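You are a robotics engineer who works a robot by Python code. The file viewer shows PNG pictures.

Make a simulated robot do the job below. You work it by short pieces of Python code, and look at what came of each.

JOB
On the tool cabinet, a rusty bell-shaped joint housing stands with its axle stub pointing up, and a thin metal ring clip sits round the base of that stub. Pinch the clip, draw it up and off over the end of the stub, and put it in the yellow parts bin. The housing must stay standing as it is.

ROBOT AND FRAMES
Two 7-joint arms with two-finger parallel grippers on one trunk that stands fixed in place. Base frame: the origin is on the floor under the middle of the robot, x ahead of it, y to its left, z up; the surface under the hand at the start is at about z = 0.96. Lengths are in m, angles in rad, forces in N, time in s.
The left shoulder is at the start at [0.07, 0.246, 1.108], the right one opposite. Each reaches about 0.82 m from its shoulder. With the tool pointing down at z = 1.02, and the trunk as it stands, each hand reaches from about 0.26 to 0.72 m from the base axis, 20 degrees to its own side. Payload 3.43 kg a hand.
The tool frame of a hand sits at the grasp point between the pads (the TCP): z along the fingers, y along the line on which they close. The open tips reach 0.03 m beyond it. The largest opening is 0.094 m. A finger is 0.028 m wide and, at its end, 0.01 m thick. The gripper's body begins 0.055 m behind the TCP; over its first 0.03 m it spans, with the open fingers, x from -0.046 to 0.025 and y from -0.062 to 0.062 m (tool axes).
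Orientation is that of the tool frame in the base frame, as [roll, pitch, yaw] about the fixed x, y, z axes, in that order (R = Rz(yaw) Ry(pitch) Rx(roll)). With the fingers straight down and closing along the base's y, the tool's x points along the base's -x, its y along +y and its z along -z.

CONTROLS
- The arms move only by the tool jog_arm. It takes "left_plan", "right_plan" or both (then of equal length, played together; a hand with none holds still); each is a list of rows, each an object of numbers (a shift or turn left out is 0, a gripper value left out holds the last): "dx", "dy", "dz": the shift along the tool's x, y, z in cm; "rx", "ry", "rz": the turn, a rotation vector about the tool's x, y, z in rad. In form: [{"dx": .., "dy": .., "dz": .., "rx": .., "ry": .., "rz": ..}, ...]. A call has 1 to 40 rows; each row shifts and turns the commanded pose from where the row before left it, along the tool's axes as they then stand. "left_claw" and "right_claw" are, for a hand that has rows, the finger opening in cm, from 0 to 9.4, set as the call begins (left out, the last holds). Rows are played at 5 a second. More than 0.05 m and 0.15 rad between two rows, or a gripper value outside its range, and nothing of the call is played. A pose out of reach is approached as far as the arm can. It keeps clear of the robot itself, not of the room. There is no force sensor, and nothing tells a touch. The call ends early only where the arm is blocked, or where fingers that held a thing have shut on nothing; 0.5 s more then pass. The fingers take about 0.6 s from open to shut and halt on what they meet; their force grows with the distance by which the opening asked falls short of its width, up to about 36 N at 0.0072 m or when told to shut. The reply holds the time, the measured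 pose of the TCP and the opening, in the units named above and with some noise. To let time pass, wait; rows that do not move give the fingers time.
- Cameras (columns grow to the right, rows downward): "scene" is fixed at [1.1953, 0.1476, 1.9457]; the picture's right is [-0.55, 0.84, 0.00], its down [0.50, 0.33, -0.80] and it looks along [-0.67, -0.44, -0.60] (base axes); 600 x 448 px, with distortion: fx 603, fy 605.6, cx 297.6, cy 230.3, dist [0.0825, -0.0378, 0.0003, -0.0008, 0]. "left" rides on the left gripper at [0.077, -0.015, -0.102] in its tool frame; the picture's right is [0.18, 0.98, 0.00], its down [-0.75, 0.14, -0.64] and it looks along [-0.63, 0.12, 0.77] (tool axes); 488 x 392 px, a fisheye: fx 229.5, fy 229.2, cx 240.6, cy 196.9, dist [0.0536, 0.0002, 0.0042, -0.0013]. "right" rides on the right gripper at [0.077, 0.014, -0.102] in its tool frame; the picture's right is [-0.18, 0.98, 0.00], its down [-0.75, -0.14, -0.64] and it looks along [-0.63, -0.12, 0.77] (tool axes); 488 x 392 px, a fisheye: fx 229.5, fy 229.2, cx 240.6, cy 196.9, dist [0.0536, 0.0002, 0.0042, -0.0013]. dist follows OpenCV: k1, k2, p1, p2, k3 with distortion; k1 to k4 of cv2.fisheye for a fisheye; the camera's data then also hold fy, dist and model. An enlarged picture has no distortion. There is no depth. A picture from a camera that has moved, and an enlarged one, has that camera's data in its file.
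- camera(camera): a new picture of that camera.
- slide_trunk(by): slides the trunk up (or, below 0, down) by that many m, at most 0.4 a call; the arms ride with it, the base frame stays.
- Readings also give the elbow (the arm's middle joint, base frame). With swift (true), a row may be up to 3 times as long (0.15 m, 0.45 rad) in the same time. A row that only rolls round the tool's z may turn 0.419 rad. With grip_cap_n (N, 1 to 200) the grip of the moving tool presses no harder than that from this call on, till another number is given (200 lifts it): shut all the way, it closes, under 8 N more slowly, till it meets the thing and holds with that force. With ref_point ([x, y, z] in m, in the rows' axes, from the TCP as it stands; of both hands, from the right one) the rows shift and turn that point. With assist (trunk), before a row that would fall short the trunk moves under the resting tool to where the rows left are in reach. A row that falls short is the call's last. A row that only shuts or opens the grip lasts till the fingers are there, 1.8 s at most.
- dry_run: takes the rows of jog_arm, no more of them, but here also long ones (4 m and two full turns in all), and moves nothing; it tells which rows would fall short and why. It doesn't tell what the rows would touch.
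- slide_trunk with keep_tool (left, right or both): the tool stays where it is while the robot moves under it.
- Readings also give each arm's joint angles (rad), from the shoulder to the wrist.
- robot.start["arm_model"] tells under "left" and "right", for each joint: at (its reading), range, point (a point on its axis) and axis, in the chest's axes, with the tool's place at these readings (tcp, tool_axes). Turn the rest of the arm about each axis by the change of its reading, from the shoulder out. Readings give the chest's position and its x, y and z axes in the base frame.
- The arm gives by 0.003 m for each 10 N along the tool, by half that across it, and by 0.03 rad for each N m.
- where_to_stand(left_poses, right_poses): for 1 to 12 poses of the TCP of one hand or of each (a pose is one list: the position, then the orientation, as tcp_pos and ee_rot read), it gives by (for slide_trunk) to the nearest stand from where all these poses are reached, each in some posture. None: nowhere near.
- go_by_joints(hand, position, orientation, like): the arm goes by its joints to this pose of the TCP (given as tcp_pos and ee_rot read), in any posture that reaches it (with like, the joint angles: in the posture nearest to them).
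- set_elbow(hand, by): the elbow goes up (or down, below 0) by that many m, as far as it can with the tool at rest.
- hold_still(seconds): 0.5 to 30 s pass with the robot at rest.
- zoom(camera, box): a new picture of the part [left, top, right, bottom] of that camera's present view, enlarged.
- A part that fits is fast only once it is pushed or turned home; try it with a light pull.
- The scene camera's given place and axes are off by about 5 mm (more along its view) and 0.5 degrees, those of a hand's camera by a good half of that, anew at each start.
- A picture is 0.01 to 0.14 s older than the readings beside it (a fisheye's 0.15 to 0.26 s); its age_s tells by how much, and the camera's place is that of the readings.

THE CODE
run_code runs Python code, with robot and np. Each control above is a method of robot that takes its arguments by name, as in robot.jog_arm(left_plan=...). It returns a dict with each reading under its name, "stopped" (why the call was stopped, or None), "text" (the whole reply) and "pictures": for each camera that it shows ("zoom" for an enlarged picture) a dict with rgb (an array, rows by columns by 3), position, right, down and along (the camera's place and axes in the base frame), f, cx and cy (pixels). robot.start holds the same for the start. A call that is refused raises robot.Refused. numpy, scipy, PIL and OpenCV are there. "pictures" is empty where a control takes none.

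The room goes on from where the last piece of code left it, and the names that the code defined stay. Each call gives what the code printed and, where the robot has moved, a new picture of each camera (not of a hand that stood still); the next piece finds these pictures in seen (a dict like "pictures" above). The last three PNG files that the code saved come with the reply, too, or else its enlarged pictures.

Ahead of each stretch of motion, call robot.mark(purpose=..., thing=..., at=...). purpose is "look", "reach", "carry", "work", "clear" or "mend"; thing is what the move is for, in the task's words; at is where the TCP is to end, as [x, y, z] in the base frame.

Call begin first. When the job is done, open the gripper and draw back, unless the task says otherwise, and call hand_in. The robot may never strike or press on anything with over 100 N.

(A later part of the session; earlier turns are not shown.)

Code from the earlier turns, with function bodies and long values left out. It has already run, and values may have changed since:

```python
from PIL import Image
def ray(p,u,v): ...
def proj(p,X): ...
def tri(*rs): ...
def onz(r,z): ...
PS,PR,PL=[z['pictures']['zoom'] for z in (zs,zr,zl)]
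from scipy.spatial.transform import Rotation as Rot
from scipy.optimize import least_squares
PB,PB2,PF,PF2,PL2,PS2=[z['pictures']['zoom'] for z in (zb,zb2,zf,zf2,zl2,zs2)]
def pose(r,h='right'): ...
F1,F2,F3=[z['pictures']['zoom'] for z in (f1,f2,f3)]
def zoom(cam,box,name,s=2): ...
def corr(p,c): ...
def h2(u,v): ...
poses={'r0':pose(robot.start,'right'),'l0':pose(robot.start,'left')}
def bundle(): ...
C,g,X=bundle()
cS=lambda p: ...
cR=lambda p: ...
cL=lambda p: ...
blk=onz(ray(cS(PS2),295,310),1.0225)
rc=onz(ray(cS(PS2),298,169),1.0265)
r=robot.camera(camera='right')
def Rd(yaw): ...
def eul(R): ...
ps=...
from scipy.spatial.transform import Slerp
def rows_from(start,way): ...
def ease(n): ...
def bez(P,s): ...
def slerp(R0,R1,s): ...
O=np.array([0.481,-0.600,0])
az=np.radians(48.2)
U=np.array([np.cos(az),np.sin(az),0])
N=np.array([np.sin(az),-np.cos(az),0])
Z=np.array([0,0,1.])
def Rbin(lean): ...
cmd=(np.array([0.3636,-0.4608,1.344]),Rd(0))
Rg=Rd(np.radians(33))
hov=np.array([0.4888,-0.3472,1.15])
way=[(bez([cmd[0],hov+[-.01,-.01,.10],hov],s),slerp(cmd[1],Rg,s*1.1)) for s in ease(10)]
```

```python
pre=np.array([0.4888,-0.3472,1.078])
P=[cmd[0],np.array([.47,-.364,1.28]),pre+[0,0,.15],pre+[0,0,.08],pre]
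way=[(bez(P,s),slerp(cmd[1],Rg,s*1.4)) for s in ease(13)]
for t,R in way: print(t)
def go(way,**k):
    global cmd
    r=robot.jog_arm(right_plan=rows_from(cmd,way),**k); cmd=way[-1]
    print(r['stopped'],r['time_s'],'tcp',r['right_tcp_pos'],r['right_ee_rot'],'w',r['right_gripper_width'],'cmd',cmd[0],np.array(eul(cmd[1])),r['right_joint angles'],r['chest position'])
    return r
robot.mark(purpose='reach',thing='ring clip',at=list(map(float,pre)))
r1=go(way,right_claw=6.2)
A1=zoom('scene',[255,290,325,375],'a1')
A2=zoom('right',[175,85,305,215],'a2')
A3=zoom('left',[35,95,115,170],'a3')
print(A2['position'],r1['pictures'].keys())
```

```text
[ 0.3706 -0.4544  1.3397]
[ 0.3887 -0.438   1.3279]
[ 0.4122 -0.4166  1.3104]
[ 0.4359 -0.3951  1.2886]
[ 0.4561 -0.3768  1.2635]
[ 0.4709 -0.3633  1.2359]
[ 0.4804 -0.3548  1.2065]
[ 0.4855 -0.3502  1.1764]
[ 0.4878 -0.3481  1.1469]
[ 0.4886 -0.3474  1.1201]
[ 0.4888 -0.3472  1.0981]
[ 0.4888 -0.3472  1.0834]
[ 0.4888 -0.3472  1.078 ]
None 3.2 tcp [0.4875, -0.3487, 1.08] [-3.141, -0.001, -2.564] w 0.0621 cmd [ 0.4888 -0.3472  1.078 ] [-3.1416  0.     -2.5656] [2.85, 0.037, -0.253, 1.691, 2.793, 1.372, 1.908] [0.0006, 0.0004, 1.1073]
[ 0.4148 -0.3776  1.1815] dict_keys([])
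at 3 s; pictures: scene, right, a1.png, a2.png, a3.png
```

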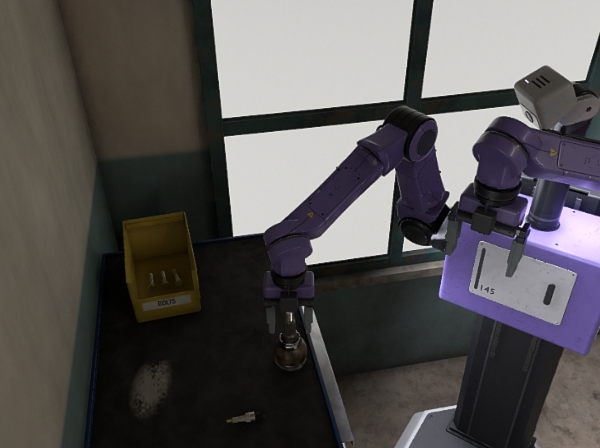

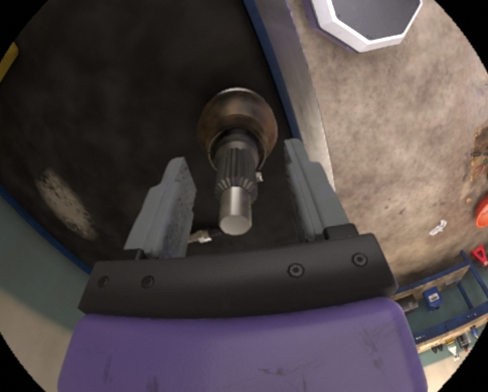

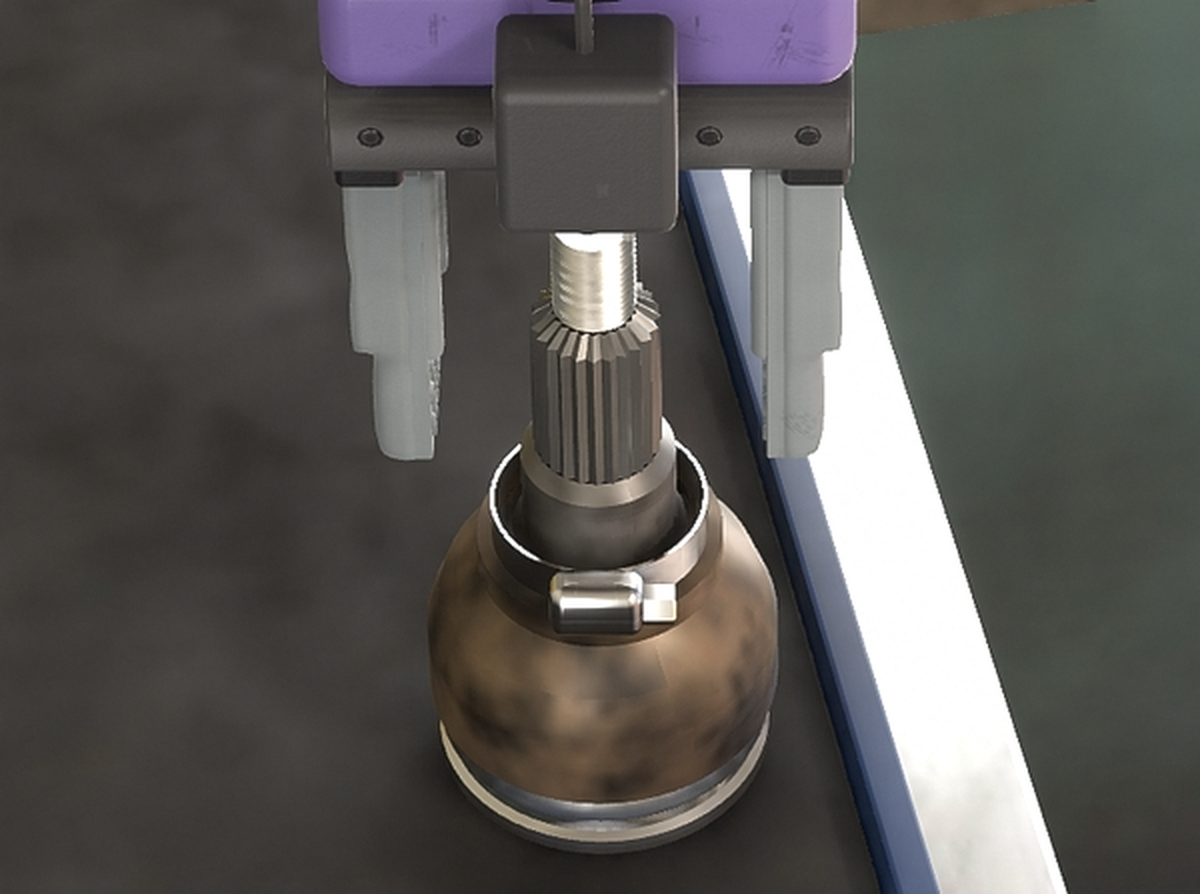

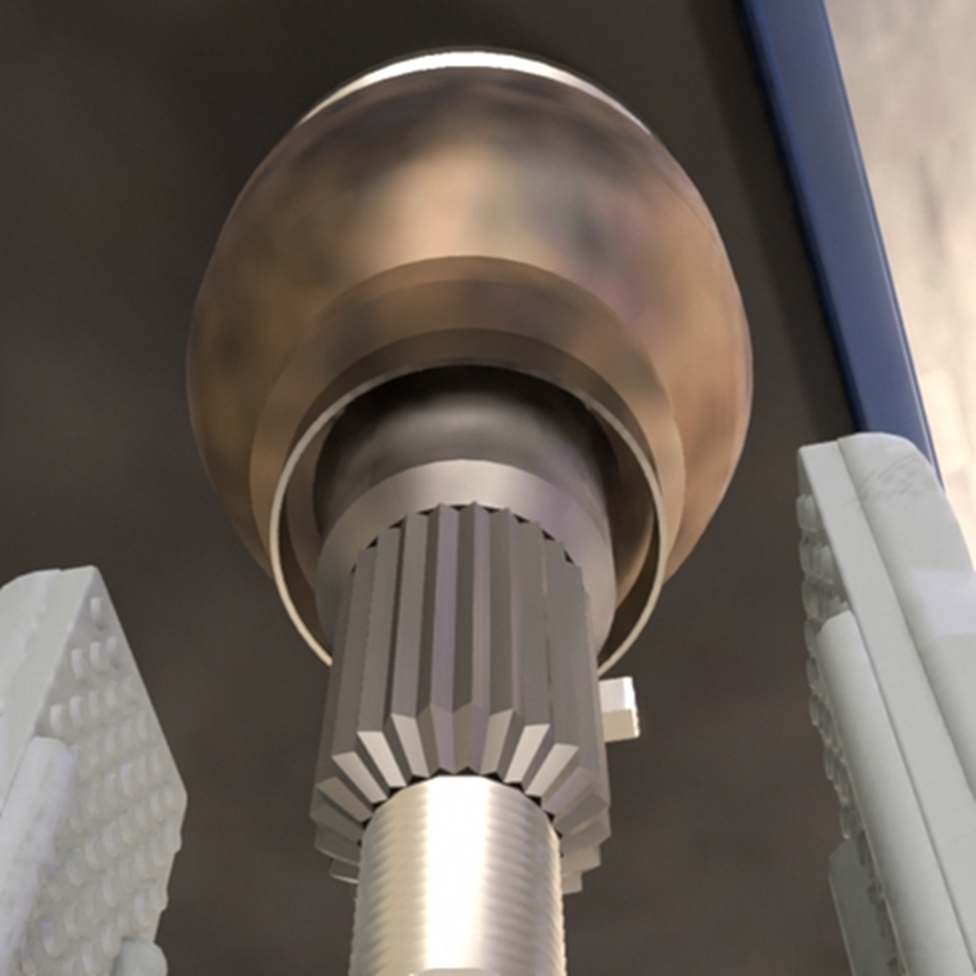

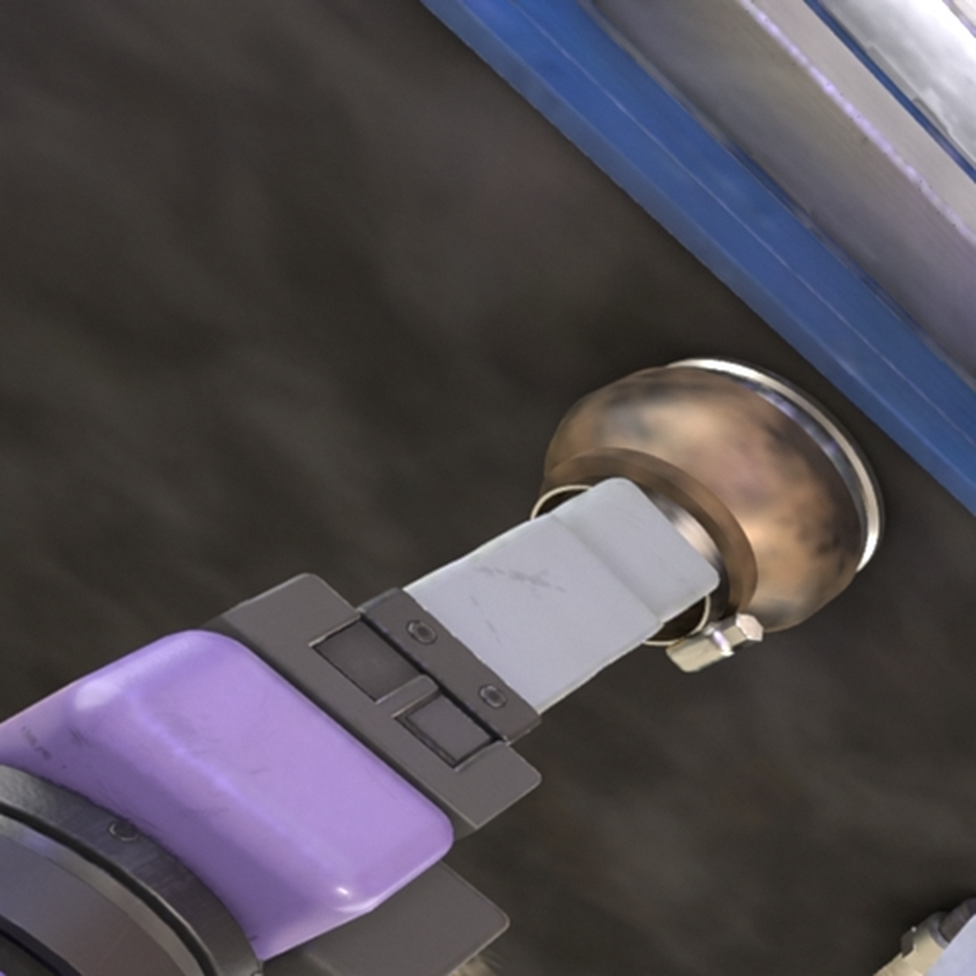

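```python
# right camera in tool frame (from the fit at the start)
t0,R0=poses['r0']; q=cR(F1)
CT=dict(position=R0.T@(q['position']-t0),right=R0.T@q['right'],down=R0.T@q['down'],along=R0.T@q['along'])
def inT(p): q=dict(p); q.update(CT); return q
T2=inT(A2)
for sx,sy in ((1,-1),(-1,-1),(1,1)): print(proj(T2,np.array([sx*.0138,sy*.0317,.0298]))*2+.5)
rp=[(275,545),(290,465),(340,404),(400,371),(466,361),(530,371),(590,401),(640,460),(663,540),(650,610),(605,668),(290,610),(326,660)]
qs=cS(A1)
# scene: shift so the fingertip corners agree
mid=np.array([-.0138,0,.0298]); tt,RR=cmd
def sT(p):
    q=dict(p); q.update(position=RR.T@(p['position']-tt),right=RR.T@p['right'],down=RR.T@p['down'],along=RR.T@p['along']); return q
S1=sT(qs); off=np.array(h2(601,458.5))-proj(S1,mid)[0]; print('off px',off)
sp=[(492,500),(706,498),(599,572),(520,548),(678,548),(517,448),(680,446)]
def circ_res(p,uvs,c,r,off=np.zeros(2)):
    return [np.linalg.norm(onz(ray(p,*(np.array(h2(*uv))-off)),c[2])-c)-r for uv in uvs]
s=least_squares(lambda x:np.array(circ_res(T2,rp,x[:3],x[3])+circ_res(S1,sp,x[:3],x[3],off))*1e3,[0,0,.05,.021]); print(s.x,s.fun)
c=s.x[:3]
for h in (.007,.008,.009,.010): print(h,circ_res(T2,[(466,328)],c+[0,0,h],s.x[3]+.0005))
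A4=zoom('right',[205,175,270,245],'a4')
for z in (-.024,-.022,-.020,-.018): print(z,proj(inT(A4),np.array([c[0],c[1],z]))*2+.5)
```

```text
[[ 96.7636 565.732 ]]
[[188.3886 800.3705]]
[[797.8784 449.091 ]]
off px [ 2.1999 -7.1999]
[-0.0026 -0.0008  0.0512  0.0206] [-0.3099 -0.0866  0.057   0.2744  0.2781  0.2348  0.1788 -0.1428 -0.0238
  0.3522  0.4509  0.0088  0.2602  0.264  -0.1485 -0.5277 -0.0792  0.001
 -0.2453 -0.7962]
0.007 [np.float64(0.00028775405766800696)]
0.008 [np.float64(-0.000107672336069186)]
0.009 [np.float64(-0.0005030838486426992)]
0.01 [np.float64(-0.000898479608032788)]
-0.024 [[456.0934 801.9043]]
-0.022 [[457.1138 758.1933]]
-0.02 [[458.106  715.6894]]
-0.018 [[459.0711 674.3432]]
at 3 s; pictures: a4.png
```

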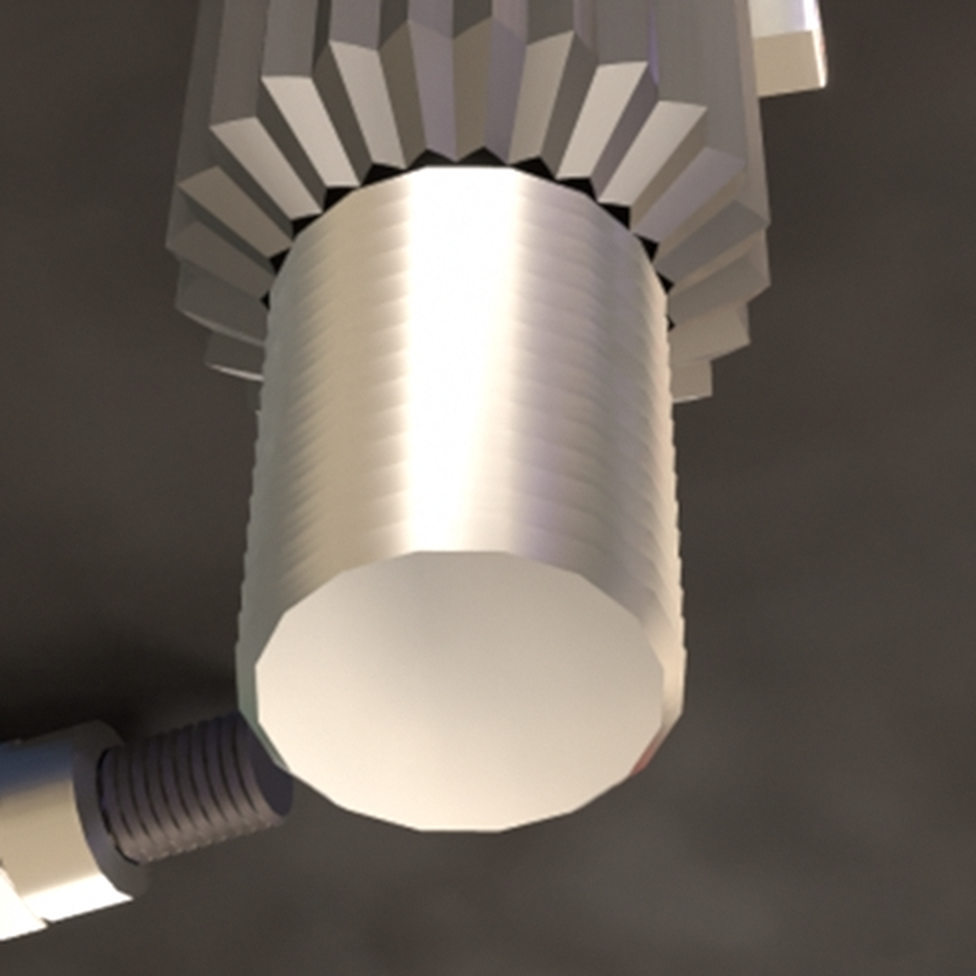

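```python
gp=cmd[0]+Rg@np.array([-.002,-.0006,.0268])
robot.mark(purpose='reach',thing='ring clip',at=list(map(float,gp)))
a=cmd[0]
r2=go([(a+(gp-a)*s,Rg) for s in ease(4)])
r3=go([cmd],right_claw=0,grip_cap_n=15)
B1=zoom('scene',[260,305,320,365],'b1')
B2=zoom('right',[175,100,305,230],'b2')
B3=zoom('left',[45,95,115,165],'b3')
```

```text
None 4.4 tcp [0.4915, -0.3474, 1.0518] [-3.141, -0.003, -2.564] w 0.0621 cmd [ 0.4908 -0.3466  1.0512] [-3.1416  0.     -2.5656] [2.826, 0.138, -0.176, 1.717, 2.697, 1.286, 2.035] [0.0007, 0.0001, 1.1072]
None 6.2 tcp [0.4921, -0.3471, 1.0519] [3.14, -0.003, -2.564] w 0.0411 cmd [ 0.4908 -0.3466  1.0512] [-3.1416  0.     -2.5656] [2.826, 0.138, -0.175, 1.716, 2.697, 1.286, 2.037] [0.0007, 0.0002, 1.1072]
at 6 s; pictures: scene, right, b1.png, b2.png, b3.png
```

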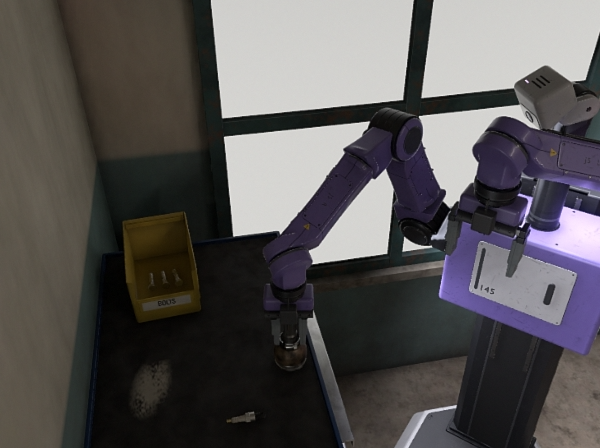

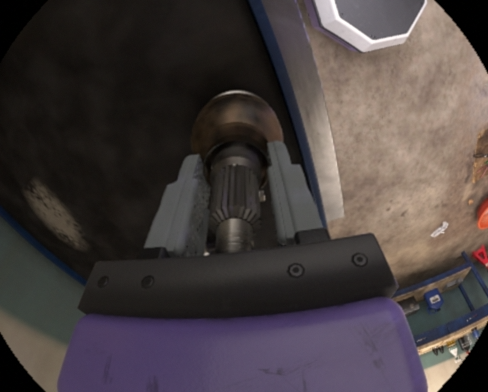

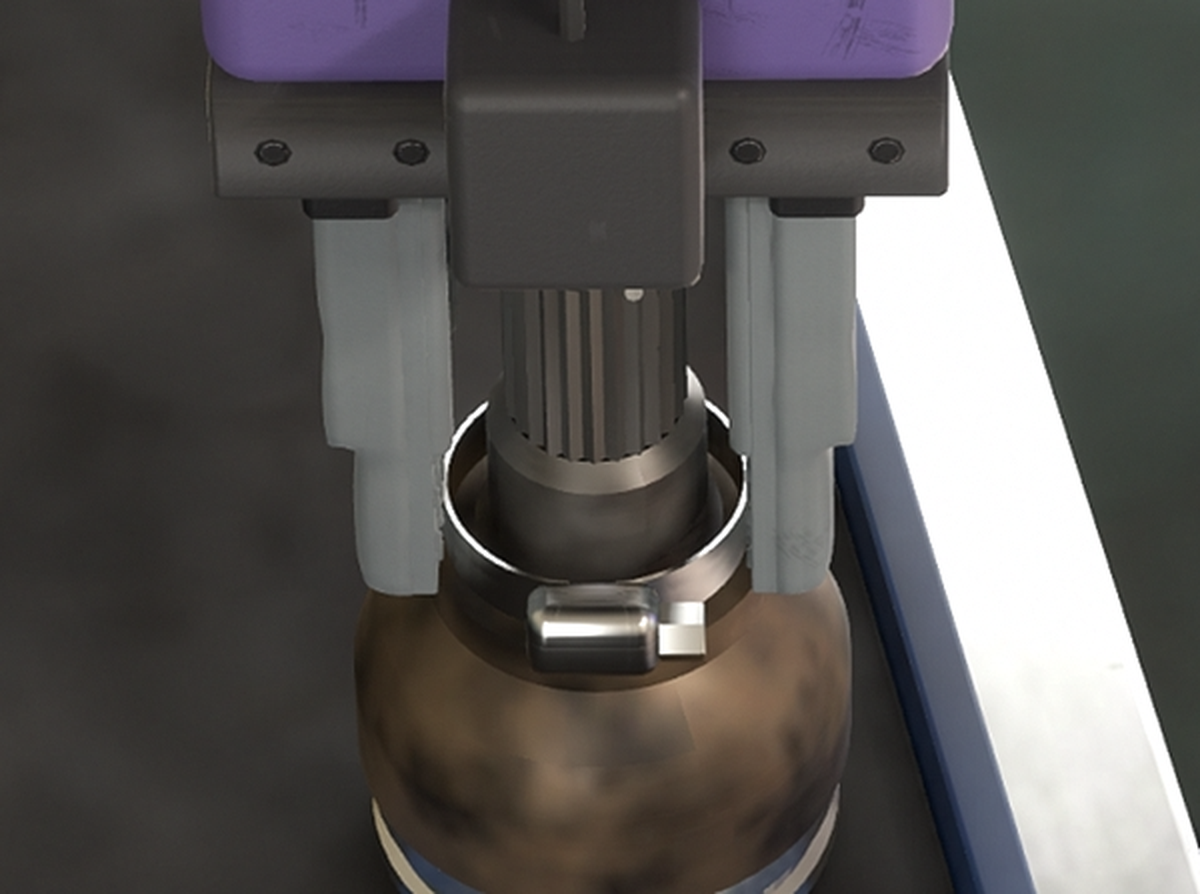

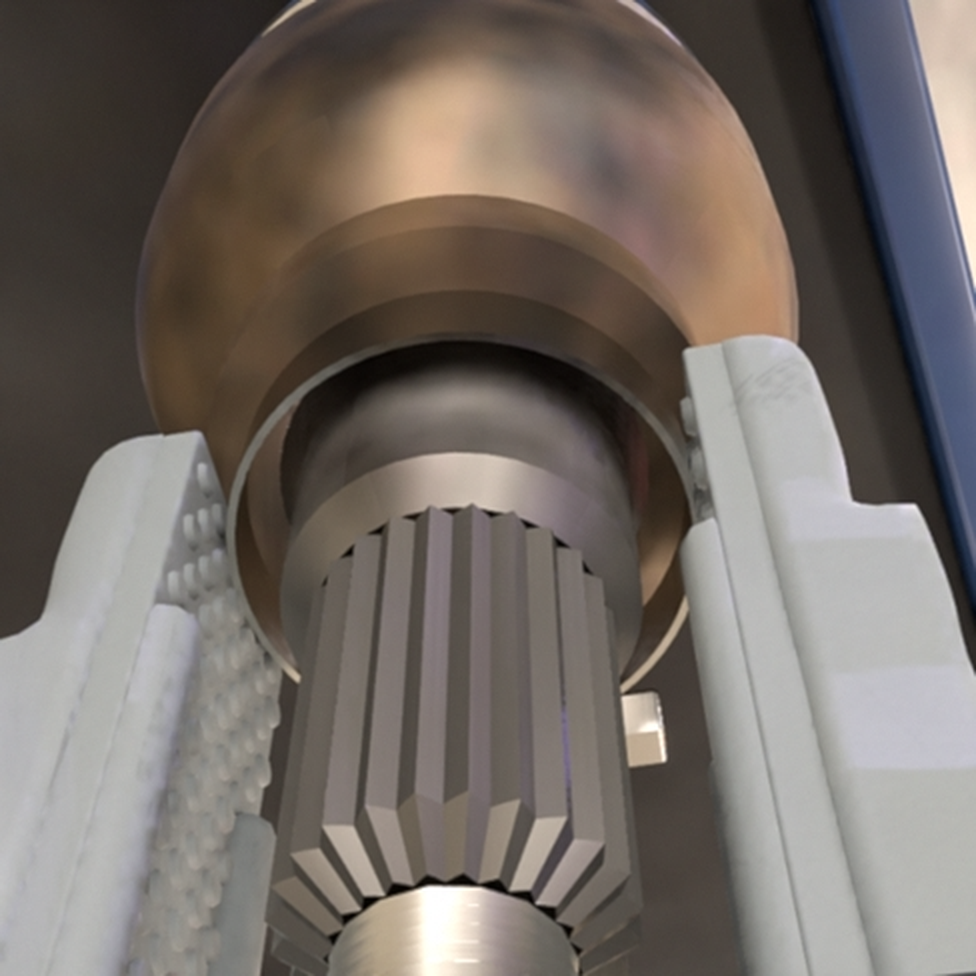

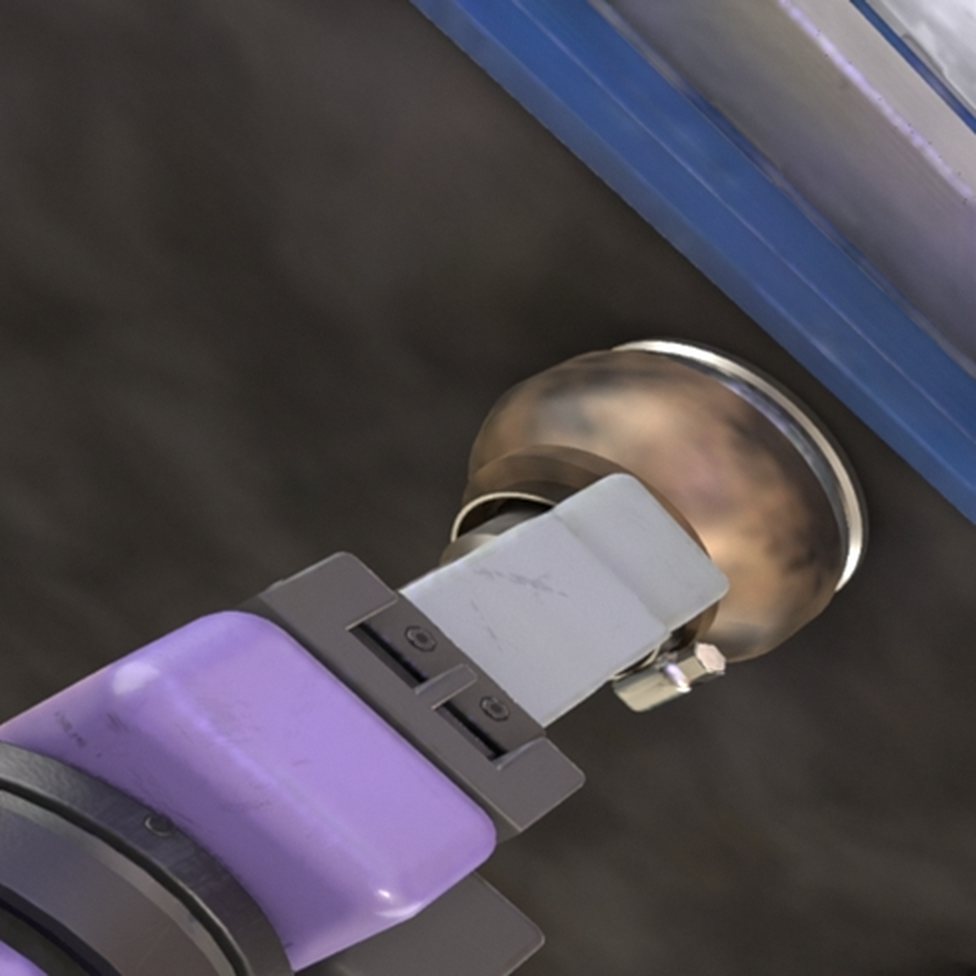

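```python
a=cmd[0]; up=a+[0,0,.105]
robot.mark(purpose='work',thing='ring clip',at=list(map(float,up)))
r4=go([(a+(up-a)*s,Rg) for s in ease(10)])
D1=zoom('scene',[245,280,335,375],'d1')
D2=zoom('right',[170,75,310,215],'d2')
```

```text
None 8.6 tcp [0.493, -0.3468, 1.1575] [3.139, -0.003, -2.567] w 0.0411 cmd [ 0.4908 -0.3466  1.1562] [-3.1416  0.     -2.5656] [2.92, 0.194, -0.098, 1.51, 2.466, 1.67, 1.951] [0.0008, 0.0003, 1.1067]
at 9 s; pictures: scene, right, d1.png, d2.png
```

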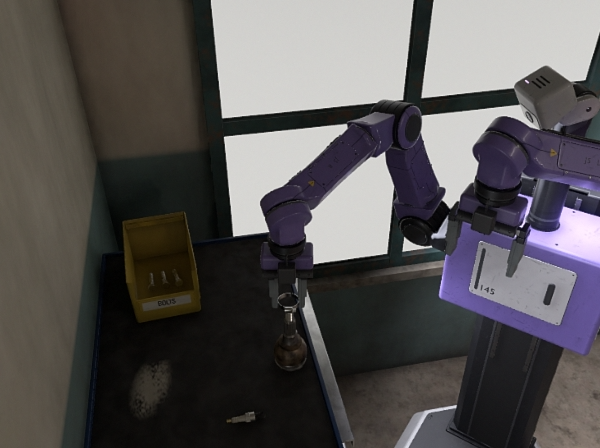

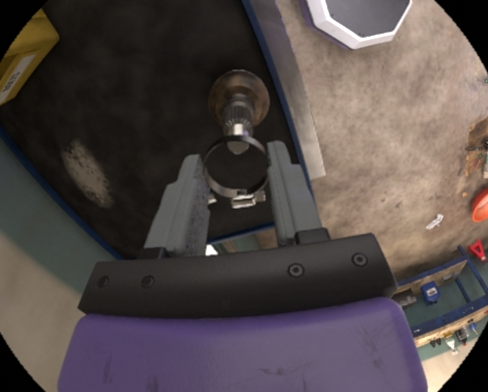

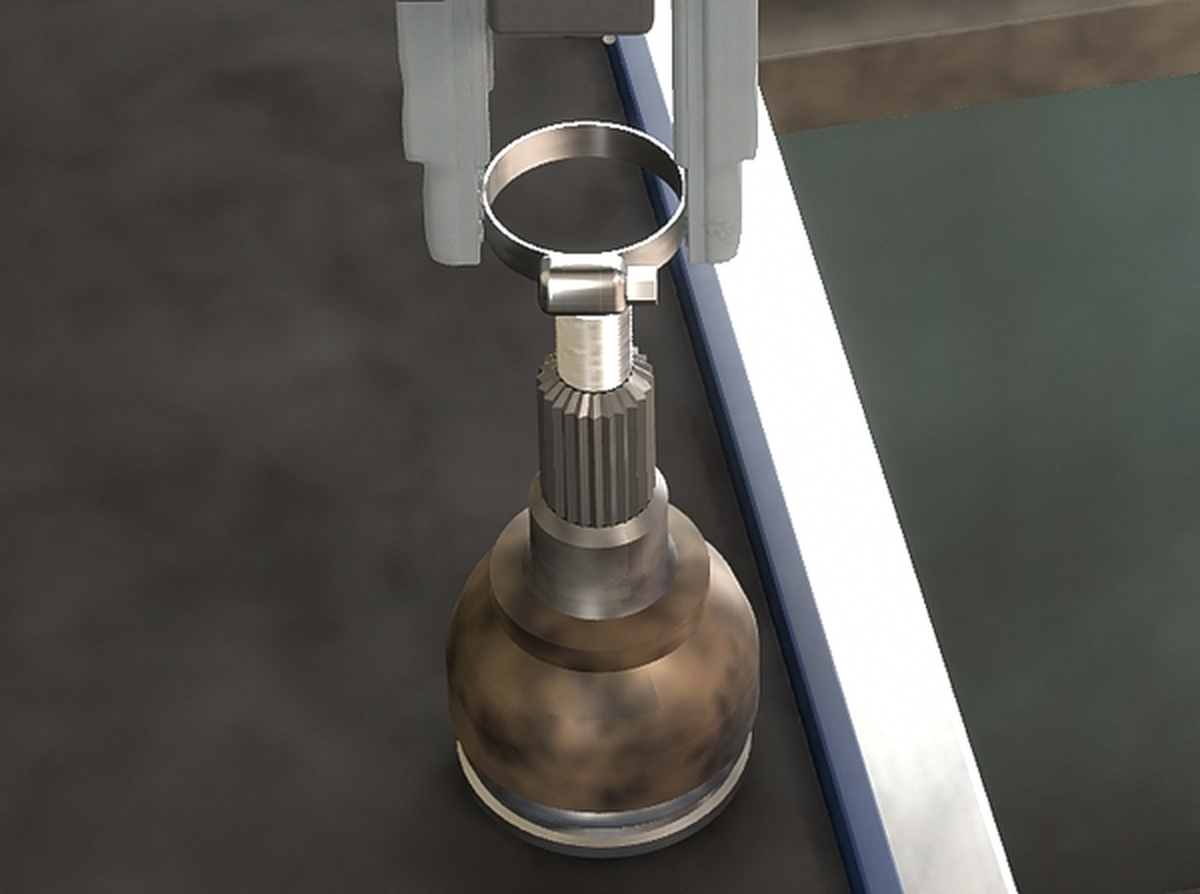

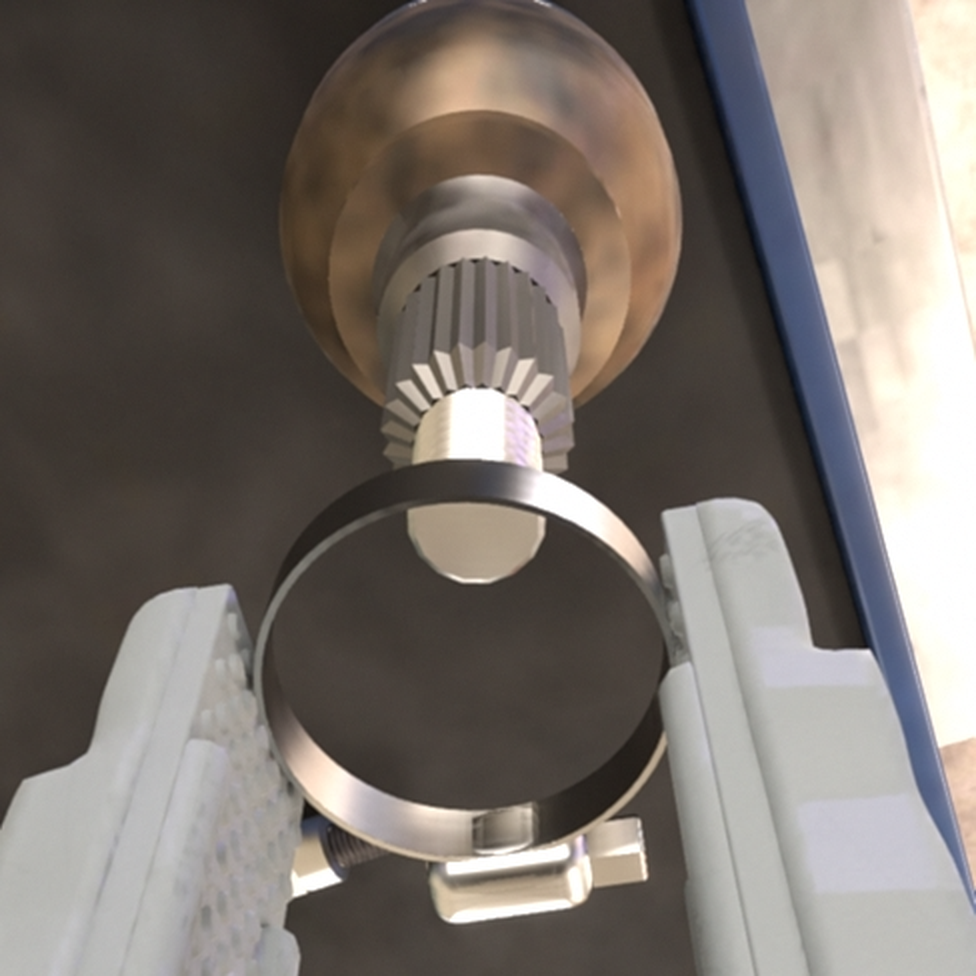

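```python
Rb=Rbin(8)
def tcp_at(u,n,z,R=Rb): return O+u*U+n*N+z*Z-.03*R[:,2]
def boxpts(lo,hi,k=7): return np.stack(np.meshgrid(*[np.linspace(a,b,k) for a,b in zip(lo,hi)]),-1).reshape(-1,3)
def hand(w): return np.vstack([boxpts([-.014,-w/2-.011,0],[.014,w/2+.011,.03]),boxpts([-.014,-w/2-.015,-.055],[.014,w/2+.015,0]),boxpts([-.032,-.02,.022],[.021,.02,.034]),
  boxpts([-.026,-.048,-.115],[.026,.048,-.055]),boxpts([-.046,-.018,-.1],[-.02,.018,-.055]),boxpts([.06,0,-.118],[.095,.03,-.086])])
walls=[([-.232,0,.96],[0,.005,1.085]),([-.232,.142,.96],[0,.147,1.085]),([-.232,0,.96],[-.22,.147,1.085]),([-.008,0,.96],[0,.147,1.04]),([-.005,0,.96],[0,.014,1.085]),([-.005,.133,.96],[0,.147,1.085])]
def clear(t,R,w=.042):
    W=hand(w)@R.T+t-O; B=np.stack([W@U,W@N,W[:,2]],1)
    return min(np.linalg.norm(np.maximum(0,np.maximum(np.array(lo)-B,B-np.array(hi))),axis=1).min() for lo,hi in walls)
mouth=tcp_at(-.053,.060,1.07); low=tcp_at(-.053,.082,.972)
P=[cmd[0],tcp_at(.09,-.02,1.135),tcp_at(-.01,.05,1.14),tcp_at(-.05,.053,1.115),mouth]
way=[(bez(P,s),slerp(Rg,Rb,s*1.5)) for s in ease(16)]
dn=[(mouth+(low-mouth)*s,Rb) for s in ease(7)]
for (t,R),r in zip(way+dn,rows_from(cmd,way+dn)): print(t,round(clear(t,R),3),round(np.linalg.norm([r['dx'],r['dy'],r['dz']]),1))
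print(robot.dry_run(right_plan=rows_from(cmd,way+dn))['text'])
for uv in ((205,345),(396,310)):
    o,d=ray(cS(PB),*uv); k=((O-.004*U-o)@U)/(d@U); Xp=o+k*d; print('lip',(Xp-O)@N,Xp[2])
```

```text
[ 0.4922 -0.3542  1.1566] 0.216 0.8
[ 0.4958 -0.3753  1.1576] 0.196 2.1
[ 0.5004 -0.4068  1.1591] 0.167 3.2
[ 0.5046 -0.4452  1.1606] 0.133 3.9
[ 0.5074 -0.487   1.1617] 0.097 4.2
[ 0.5082 -0.5285  1.1619] 0.066 4.2
[ 0.5067 -0.5669  1.1604] 0.046 3.8
[ 0.5036 -0.5999  1.157 ] 0.036 3.3
[ 0.4994 -0.6263  1.1514] 0.03 2.7
[ 0.4951 -0.6459  1.1437] 0.025 2.1
[ 0.4914 -0.6594  1.1346] 0.021 1.7
[ 0.4888 -0.6678  1.1248] 0.019 1.3
[ 0.4874 -0.6727  1.1153] 0.02 1.1
[ 0.487  -0.6752  1.1072] 0.02 0.8
[ 0.4872 -0.6764  1.1017] 0.019 0.6
[ 0.4873 -0.6767  1.0997] 0.018 0.2
[ 0.4882 -0.6775  1.0943] 0.017 0.6
[ 0.4905 -0.6796  1.0803] 0.014 1.4
[ 0.4937 -0.6825  1.0611] 0.013 2.0
[ 0.4972 -0.6856  1.0403] 0.009 2.1
[ 0.5004 -0.6885  1.0211] 0.011 2.0
[ 0.5028 -0.6906  1.0071] 0.012 1.4
[ 0.5037 -0.6914  1.0017] 0.013 0.6
every row is in reach
lip 0.13359150175396226 1.0240552972871302
lip 0.011354768115846877 1.0247333035832158
at 9 s; pictures: scene
```

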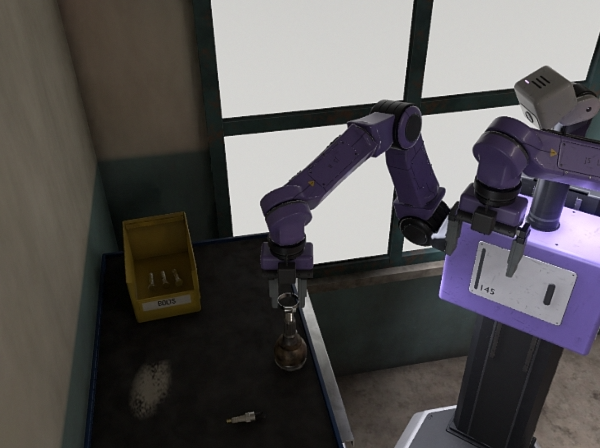

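```python
mouth=tcp_at(-.053,.064,1.07)
P=[cmd[0],tcp_at(.09,-.02,1.135),tcp_at(-.01,.05,1.14),tcp_at(-.05,.056,1.115),mouth]
way=[(bez(P,s),slerp(Rg,Rb,s*1.5)) for s in ease(16)]
txt=robot.dry_run(right_plan=rows_from(cmd,way))['text']; print(txt)
if txt.startswith('every row'):
    robot.mark(purpose='carry',thing='ring clip to the yellow parts bin',at=list(map(float,mouth)))
    r5=go(way)
    E1=zoom('scene',[100,200,230,330],'e1')
    E2=zoom('right',[70,10,370,290],'e2')
```

```text
every row is in reach
stopped in row 12 (right hand): the held thing left the tool; the commanded pose is now the measured one 12.6 tcp [0.4912, -0.6681, 1.1261] [-3.001, 0.002, -2.299] w 0.0001 cmd [ 0.4903 -0.6794  1.0997] [-3.002   0.     -2.3003] [2.546, 0.691, -0.264, 0.707, 2.206, 1.78, 1.084] [0.0008, 0.0001, 1.1069]
at 13 s; pictures: scene, right, e1.png, e2.png
```

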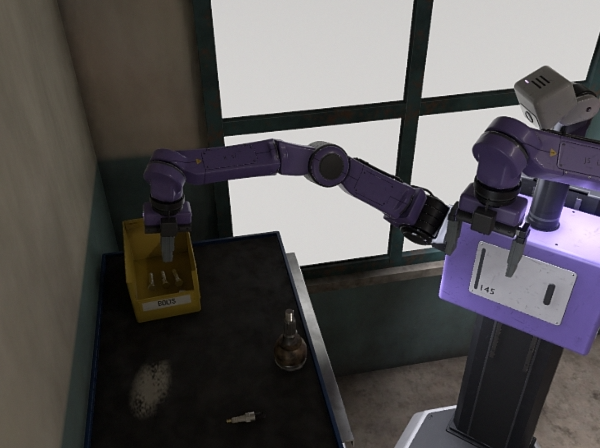

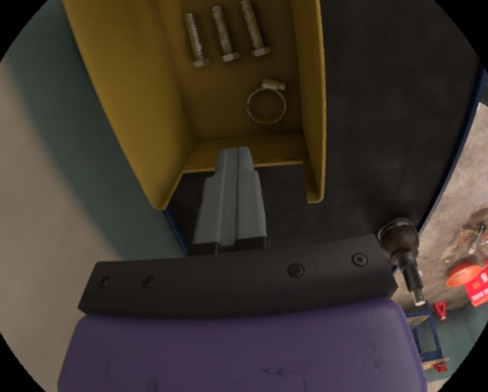

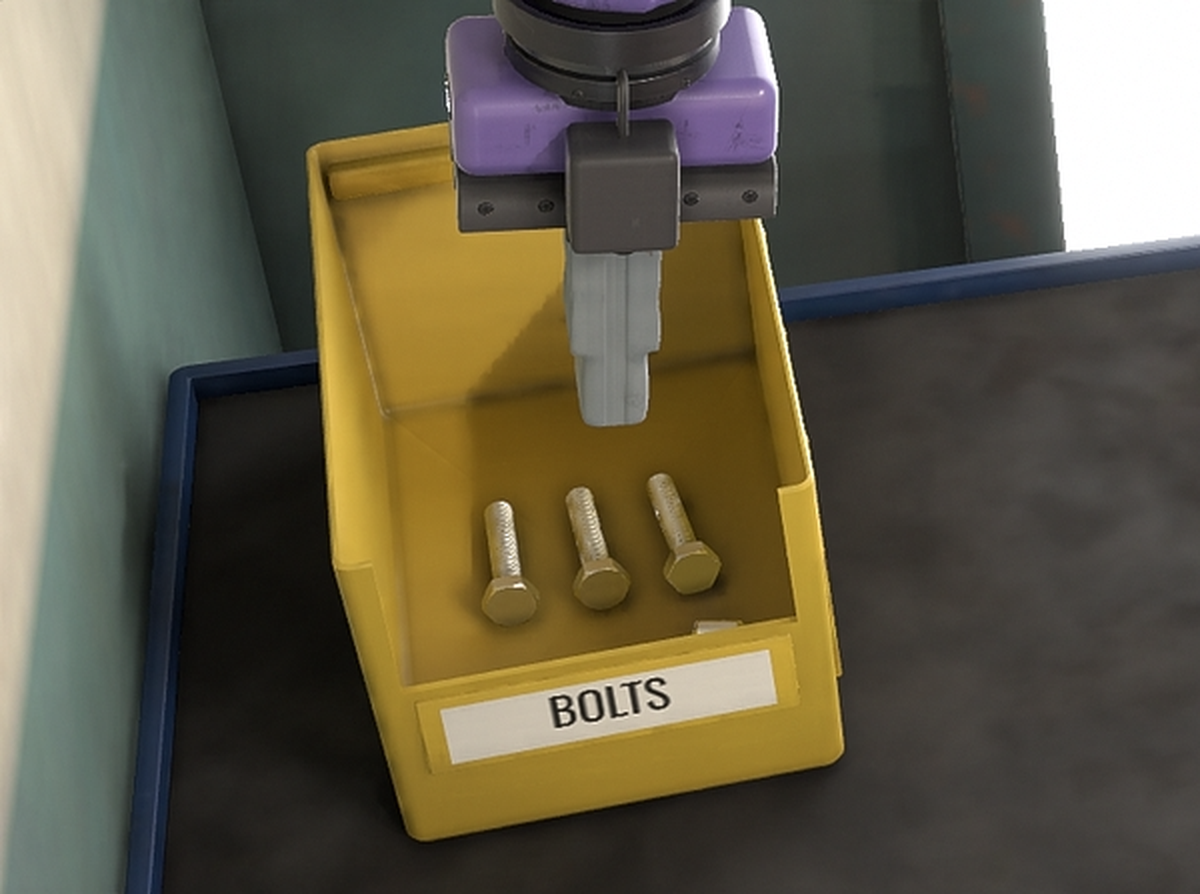

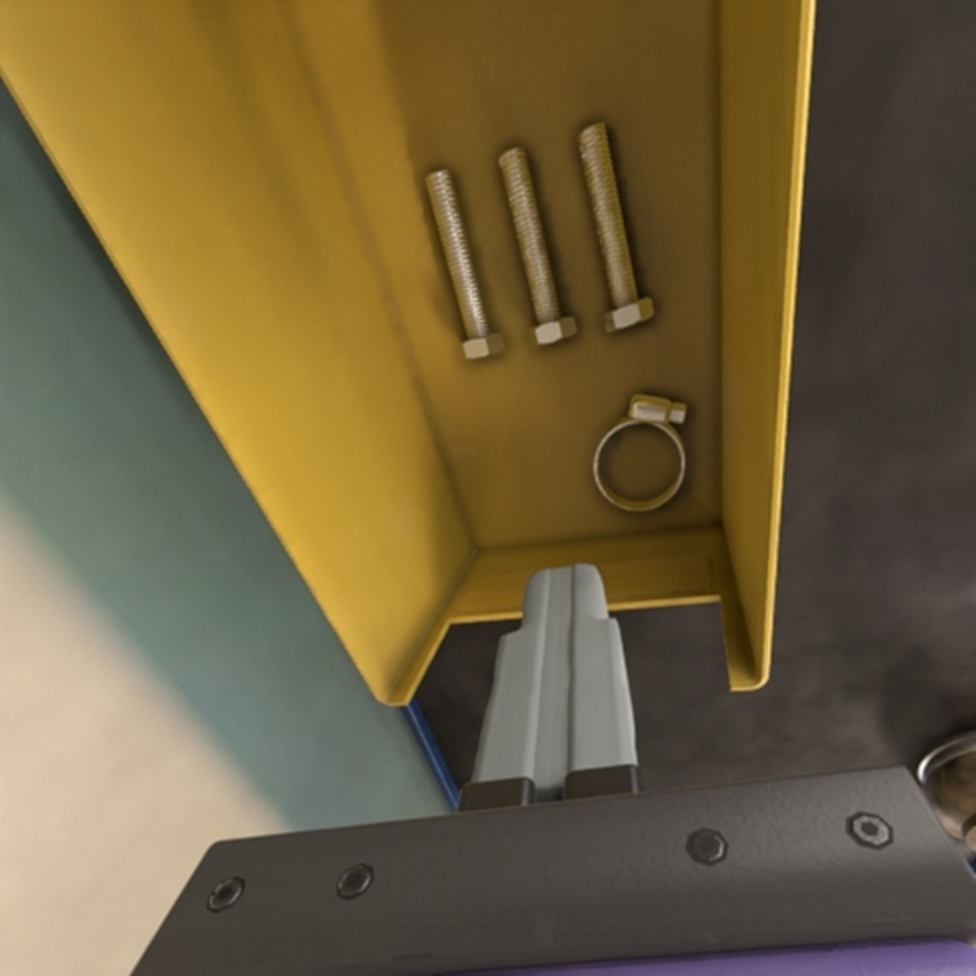

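```python
cmd=pose(r5)
H1=zoom('right',[235,68,300,133],'h1')
H2=robot.zoom(camera='scene',box=[250,300,330,380])['pictures']['zoom']
Image.fromarray(np.hstack([PS['rgb'],H2['rgb']])).save('h2.png')
Image.fromarray(np.hstack([PB['rgb'],E1['rgb']])).save('h3.png')
Xc=onz(ray(cR(E2),*h2(639,462)),0.971); print(Xc,'u',(Xc-O)@U,'n',(Xc-O)@N)
print('dia at floor height',np.linalg.norm(onz(ray(cR(E2),*h2(593,462)),0.971)-onz(ray(cR(E2),*h2(686,462)),0.971)))
```

```text
[ 0.4838 -0.6633  0.971 ] u -0.04534623395883074 n 0.0443133808188658
dia at floor height 0.043687899342208486
at 13 s; pictures: h1.png, h2.png, h3.png
```

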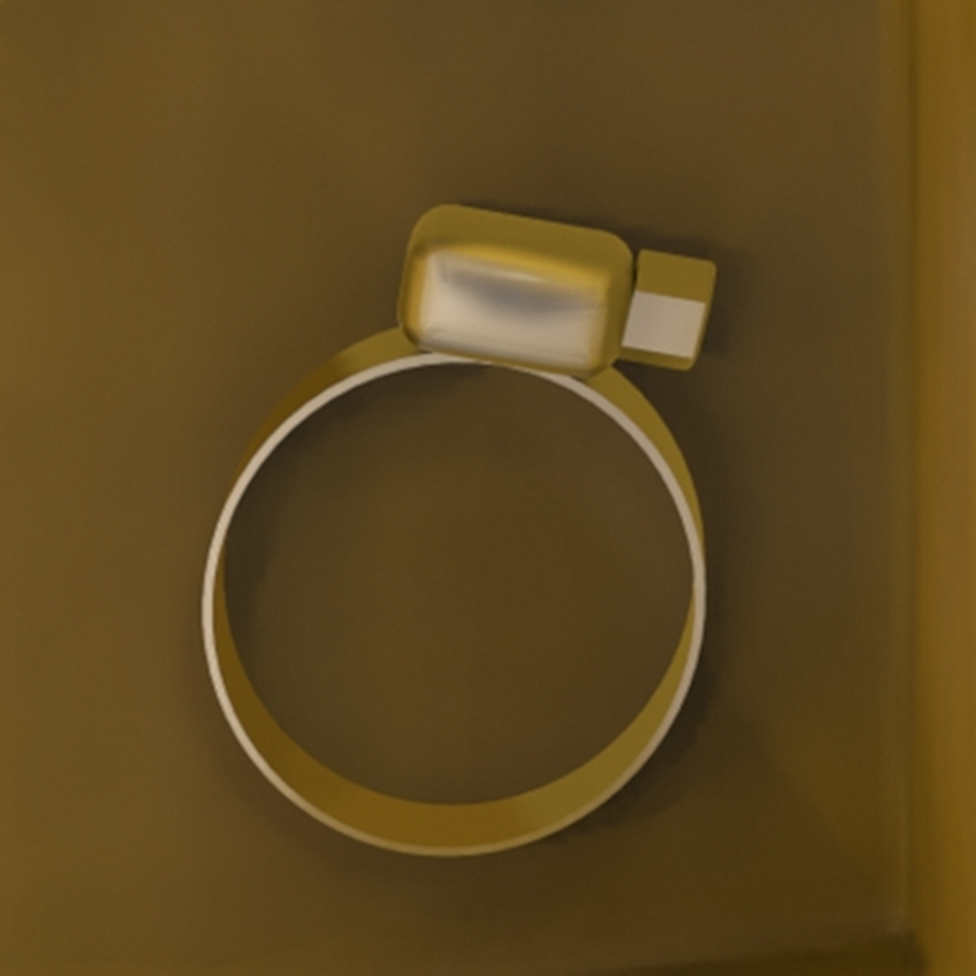

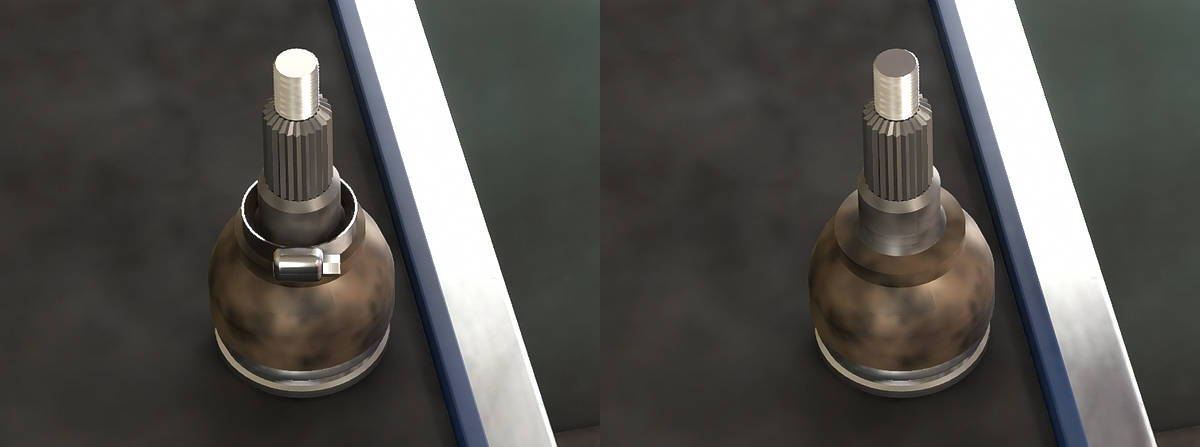

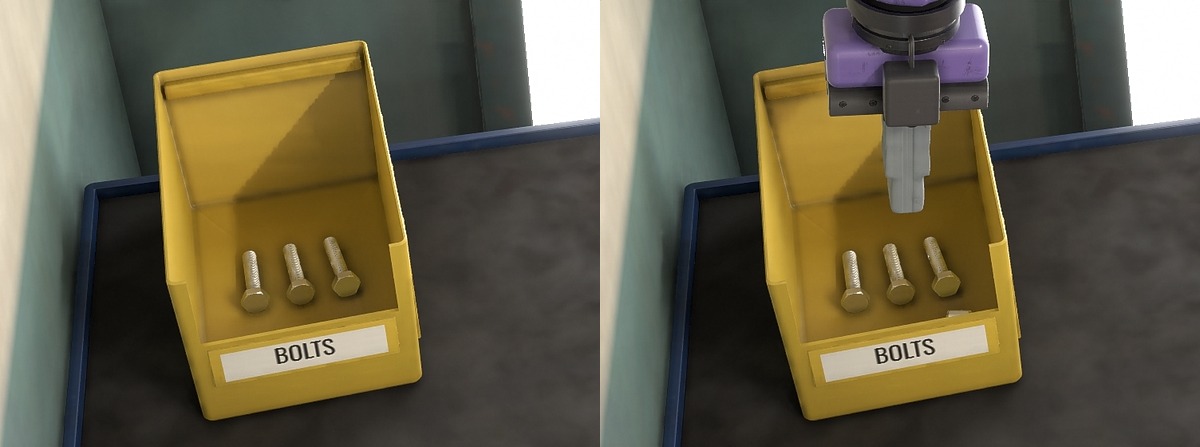

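```python
def crop(p): return np.array(Image.fromarray(p['rgb'][228:322,230:372]).resize((142*8,94*8),Image.BICUBIC))
Image.fromarray(np.vstack([crop(PB),crop(E1)])).save('k1.png')
K2=zoom('scene',[145,264,187,292],'k2')
```

```text
at 13 s; pictures: k1.png, k2.png
```

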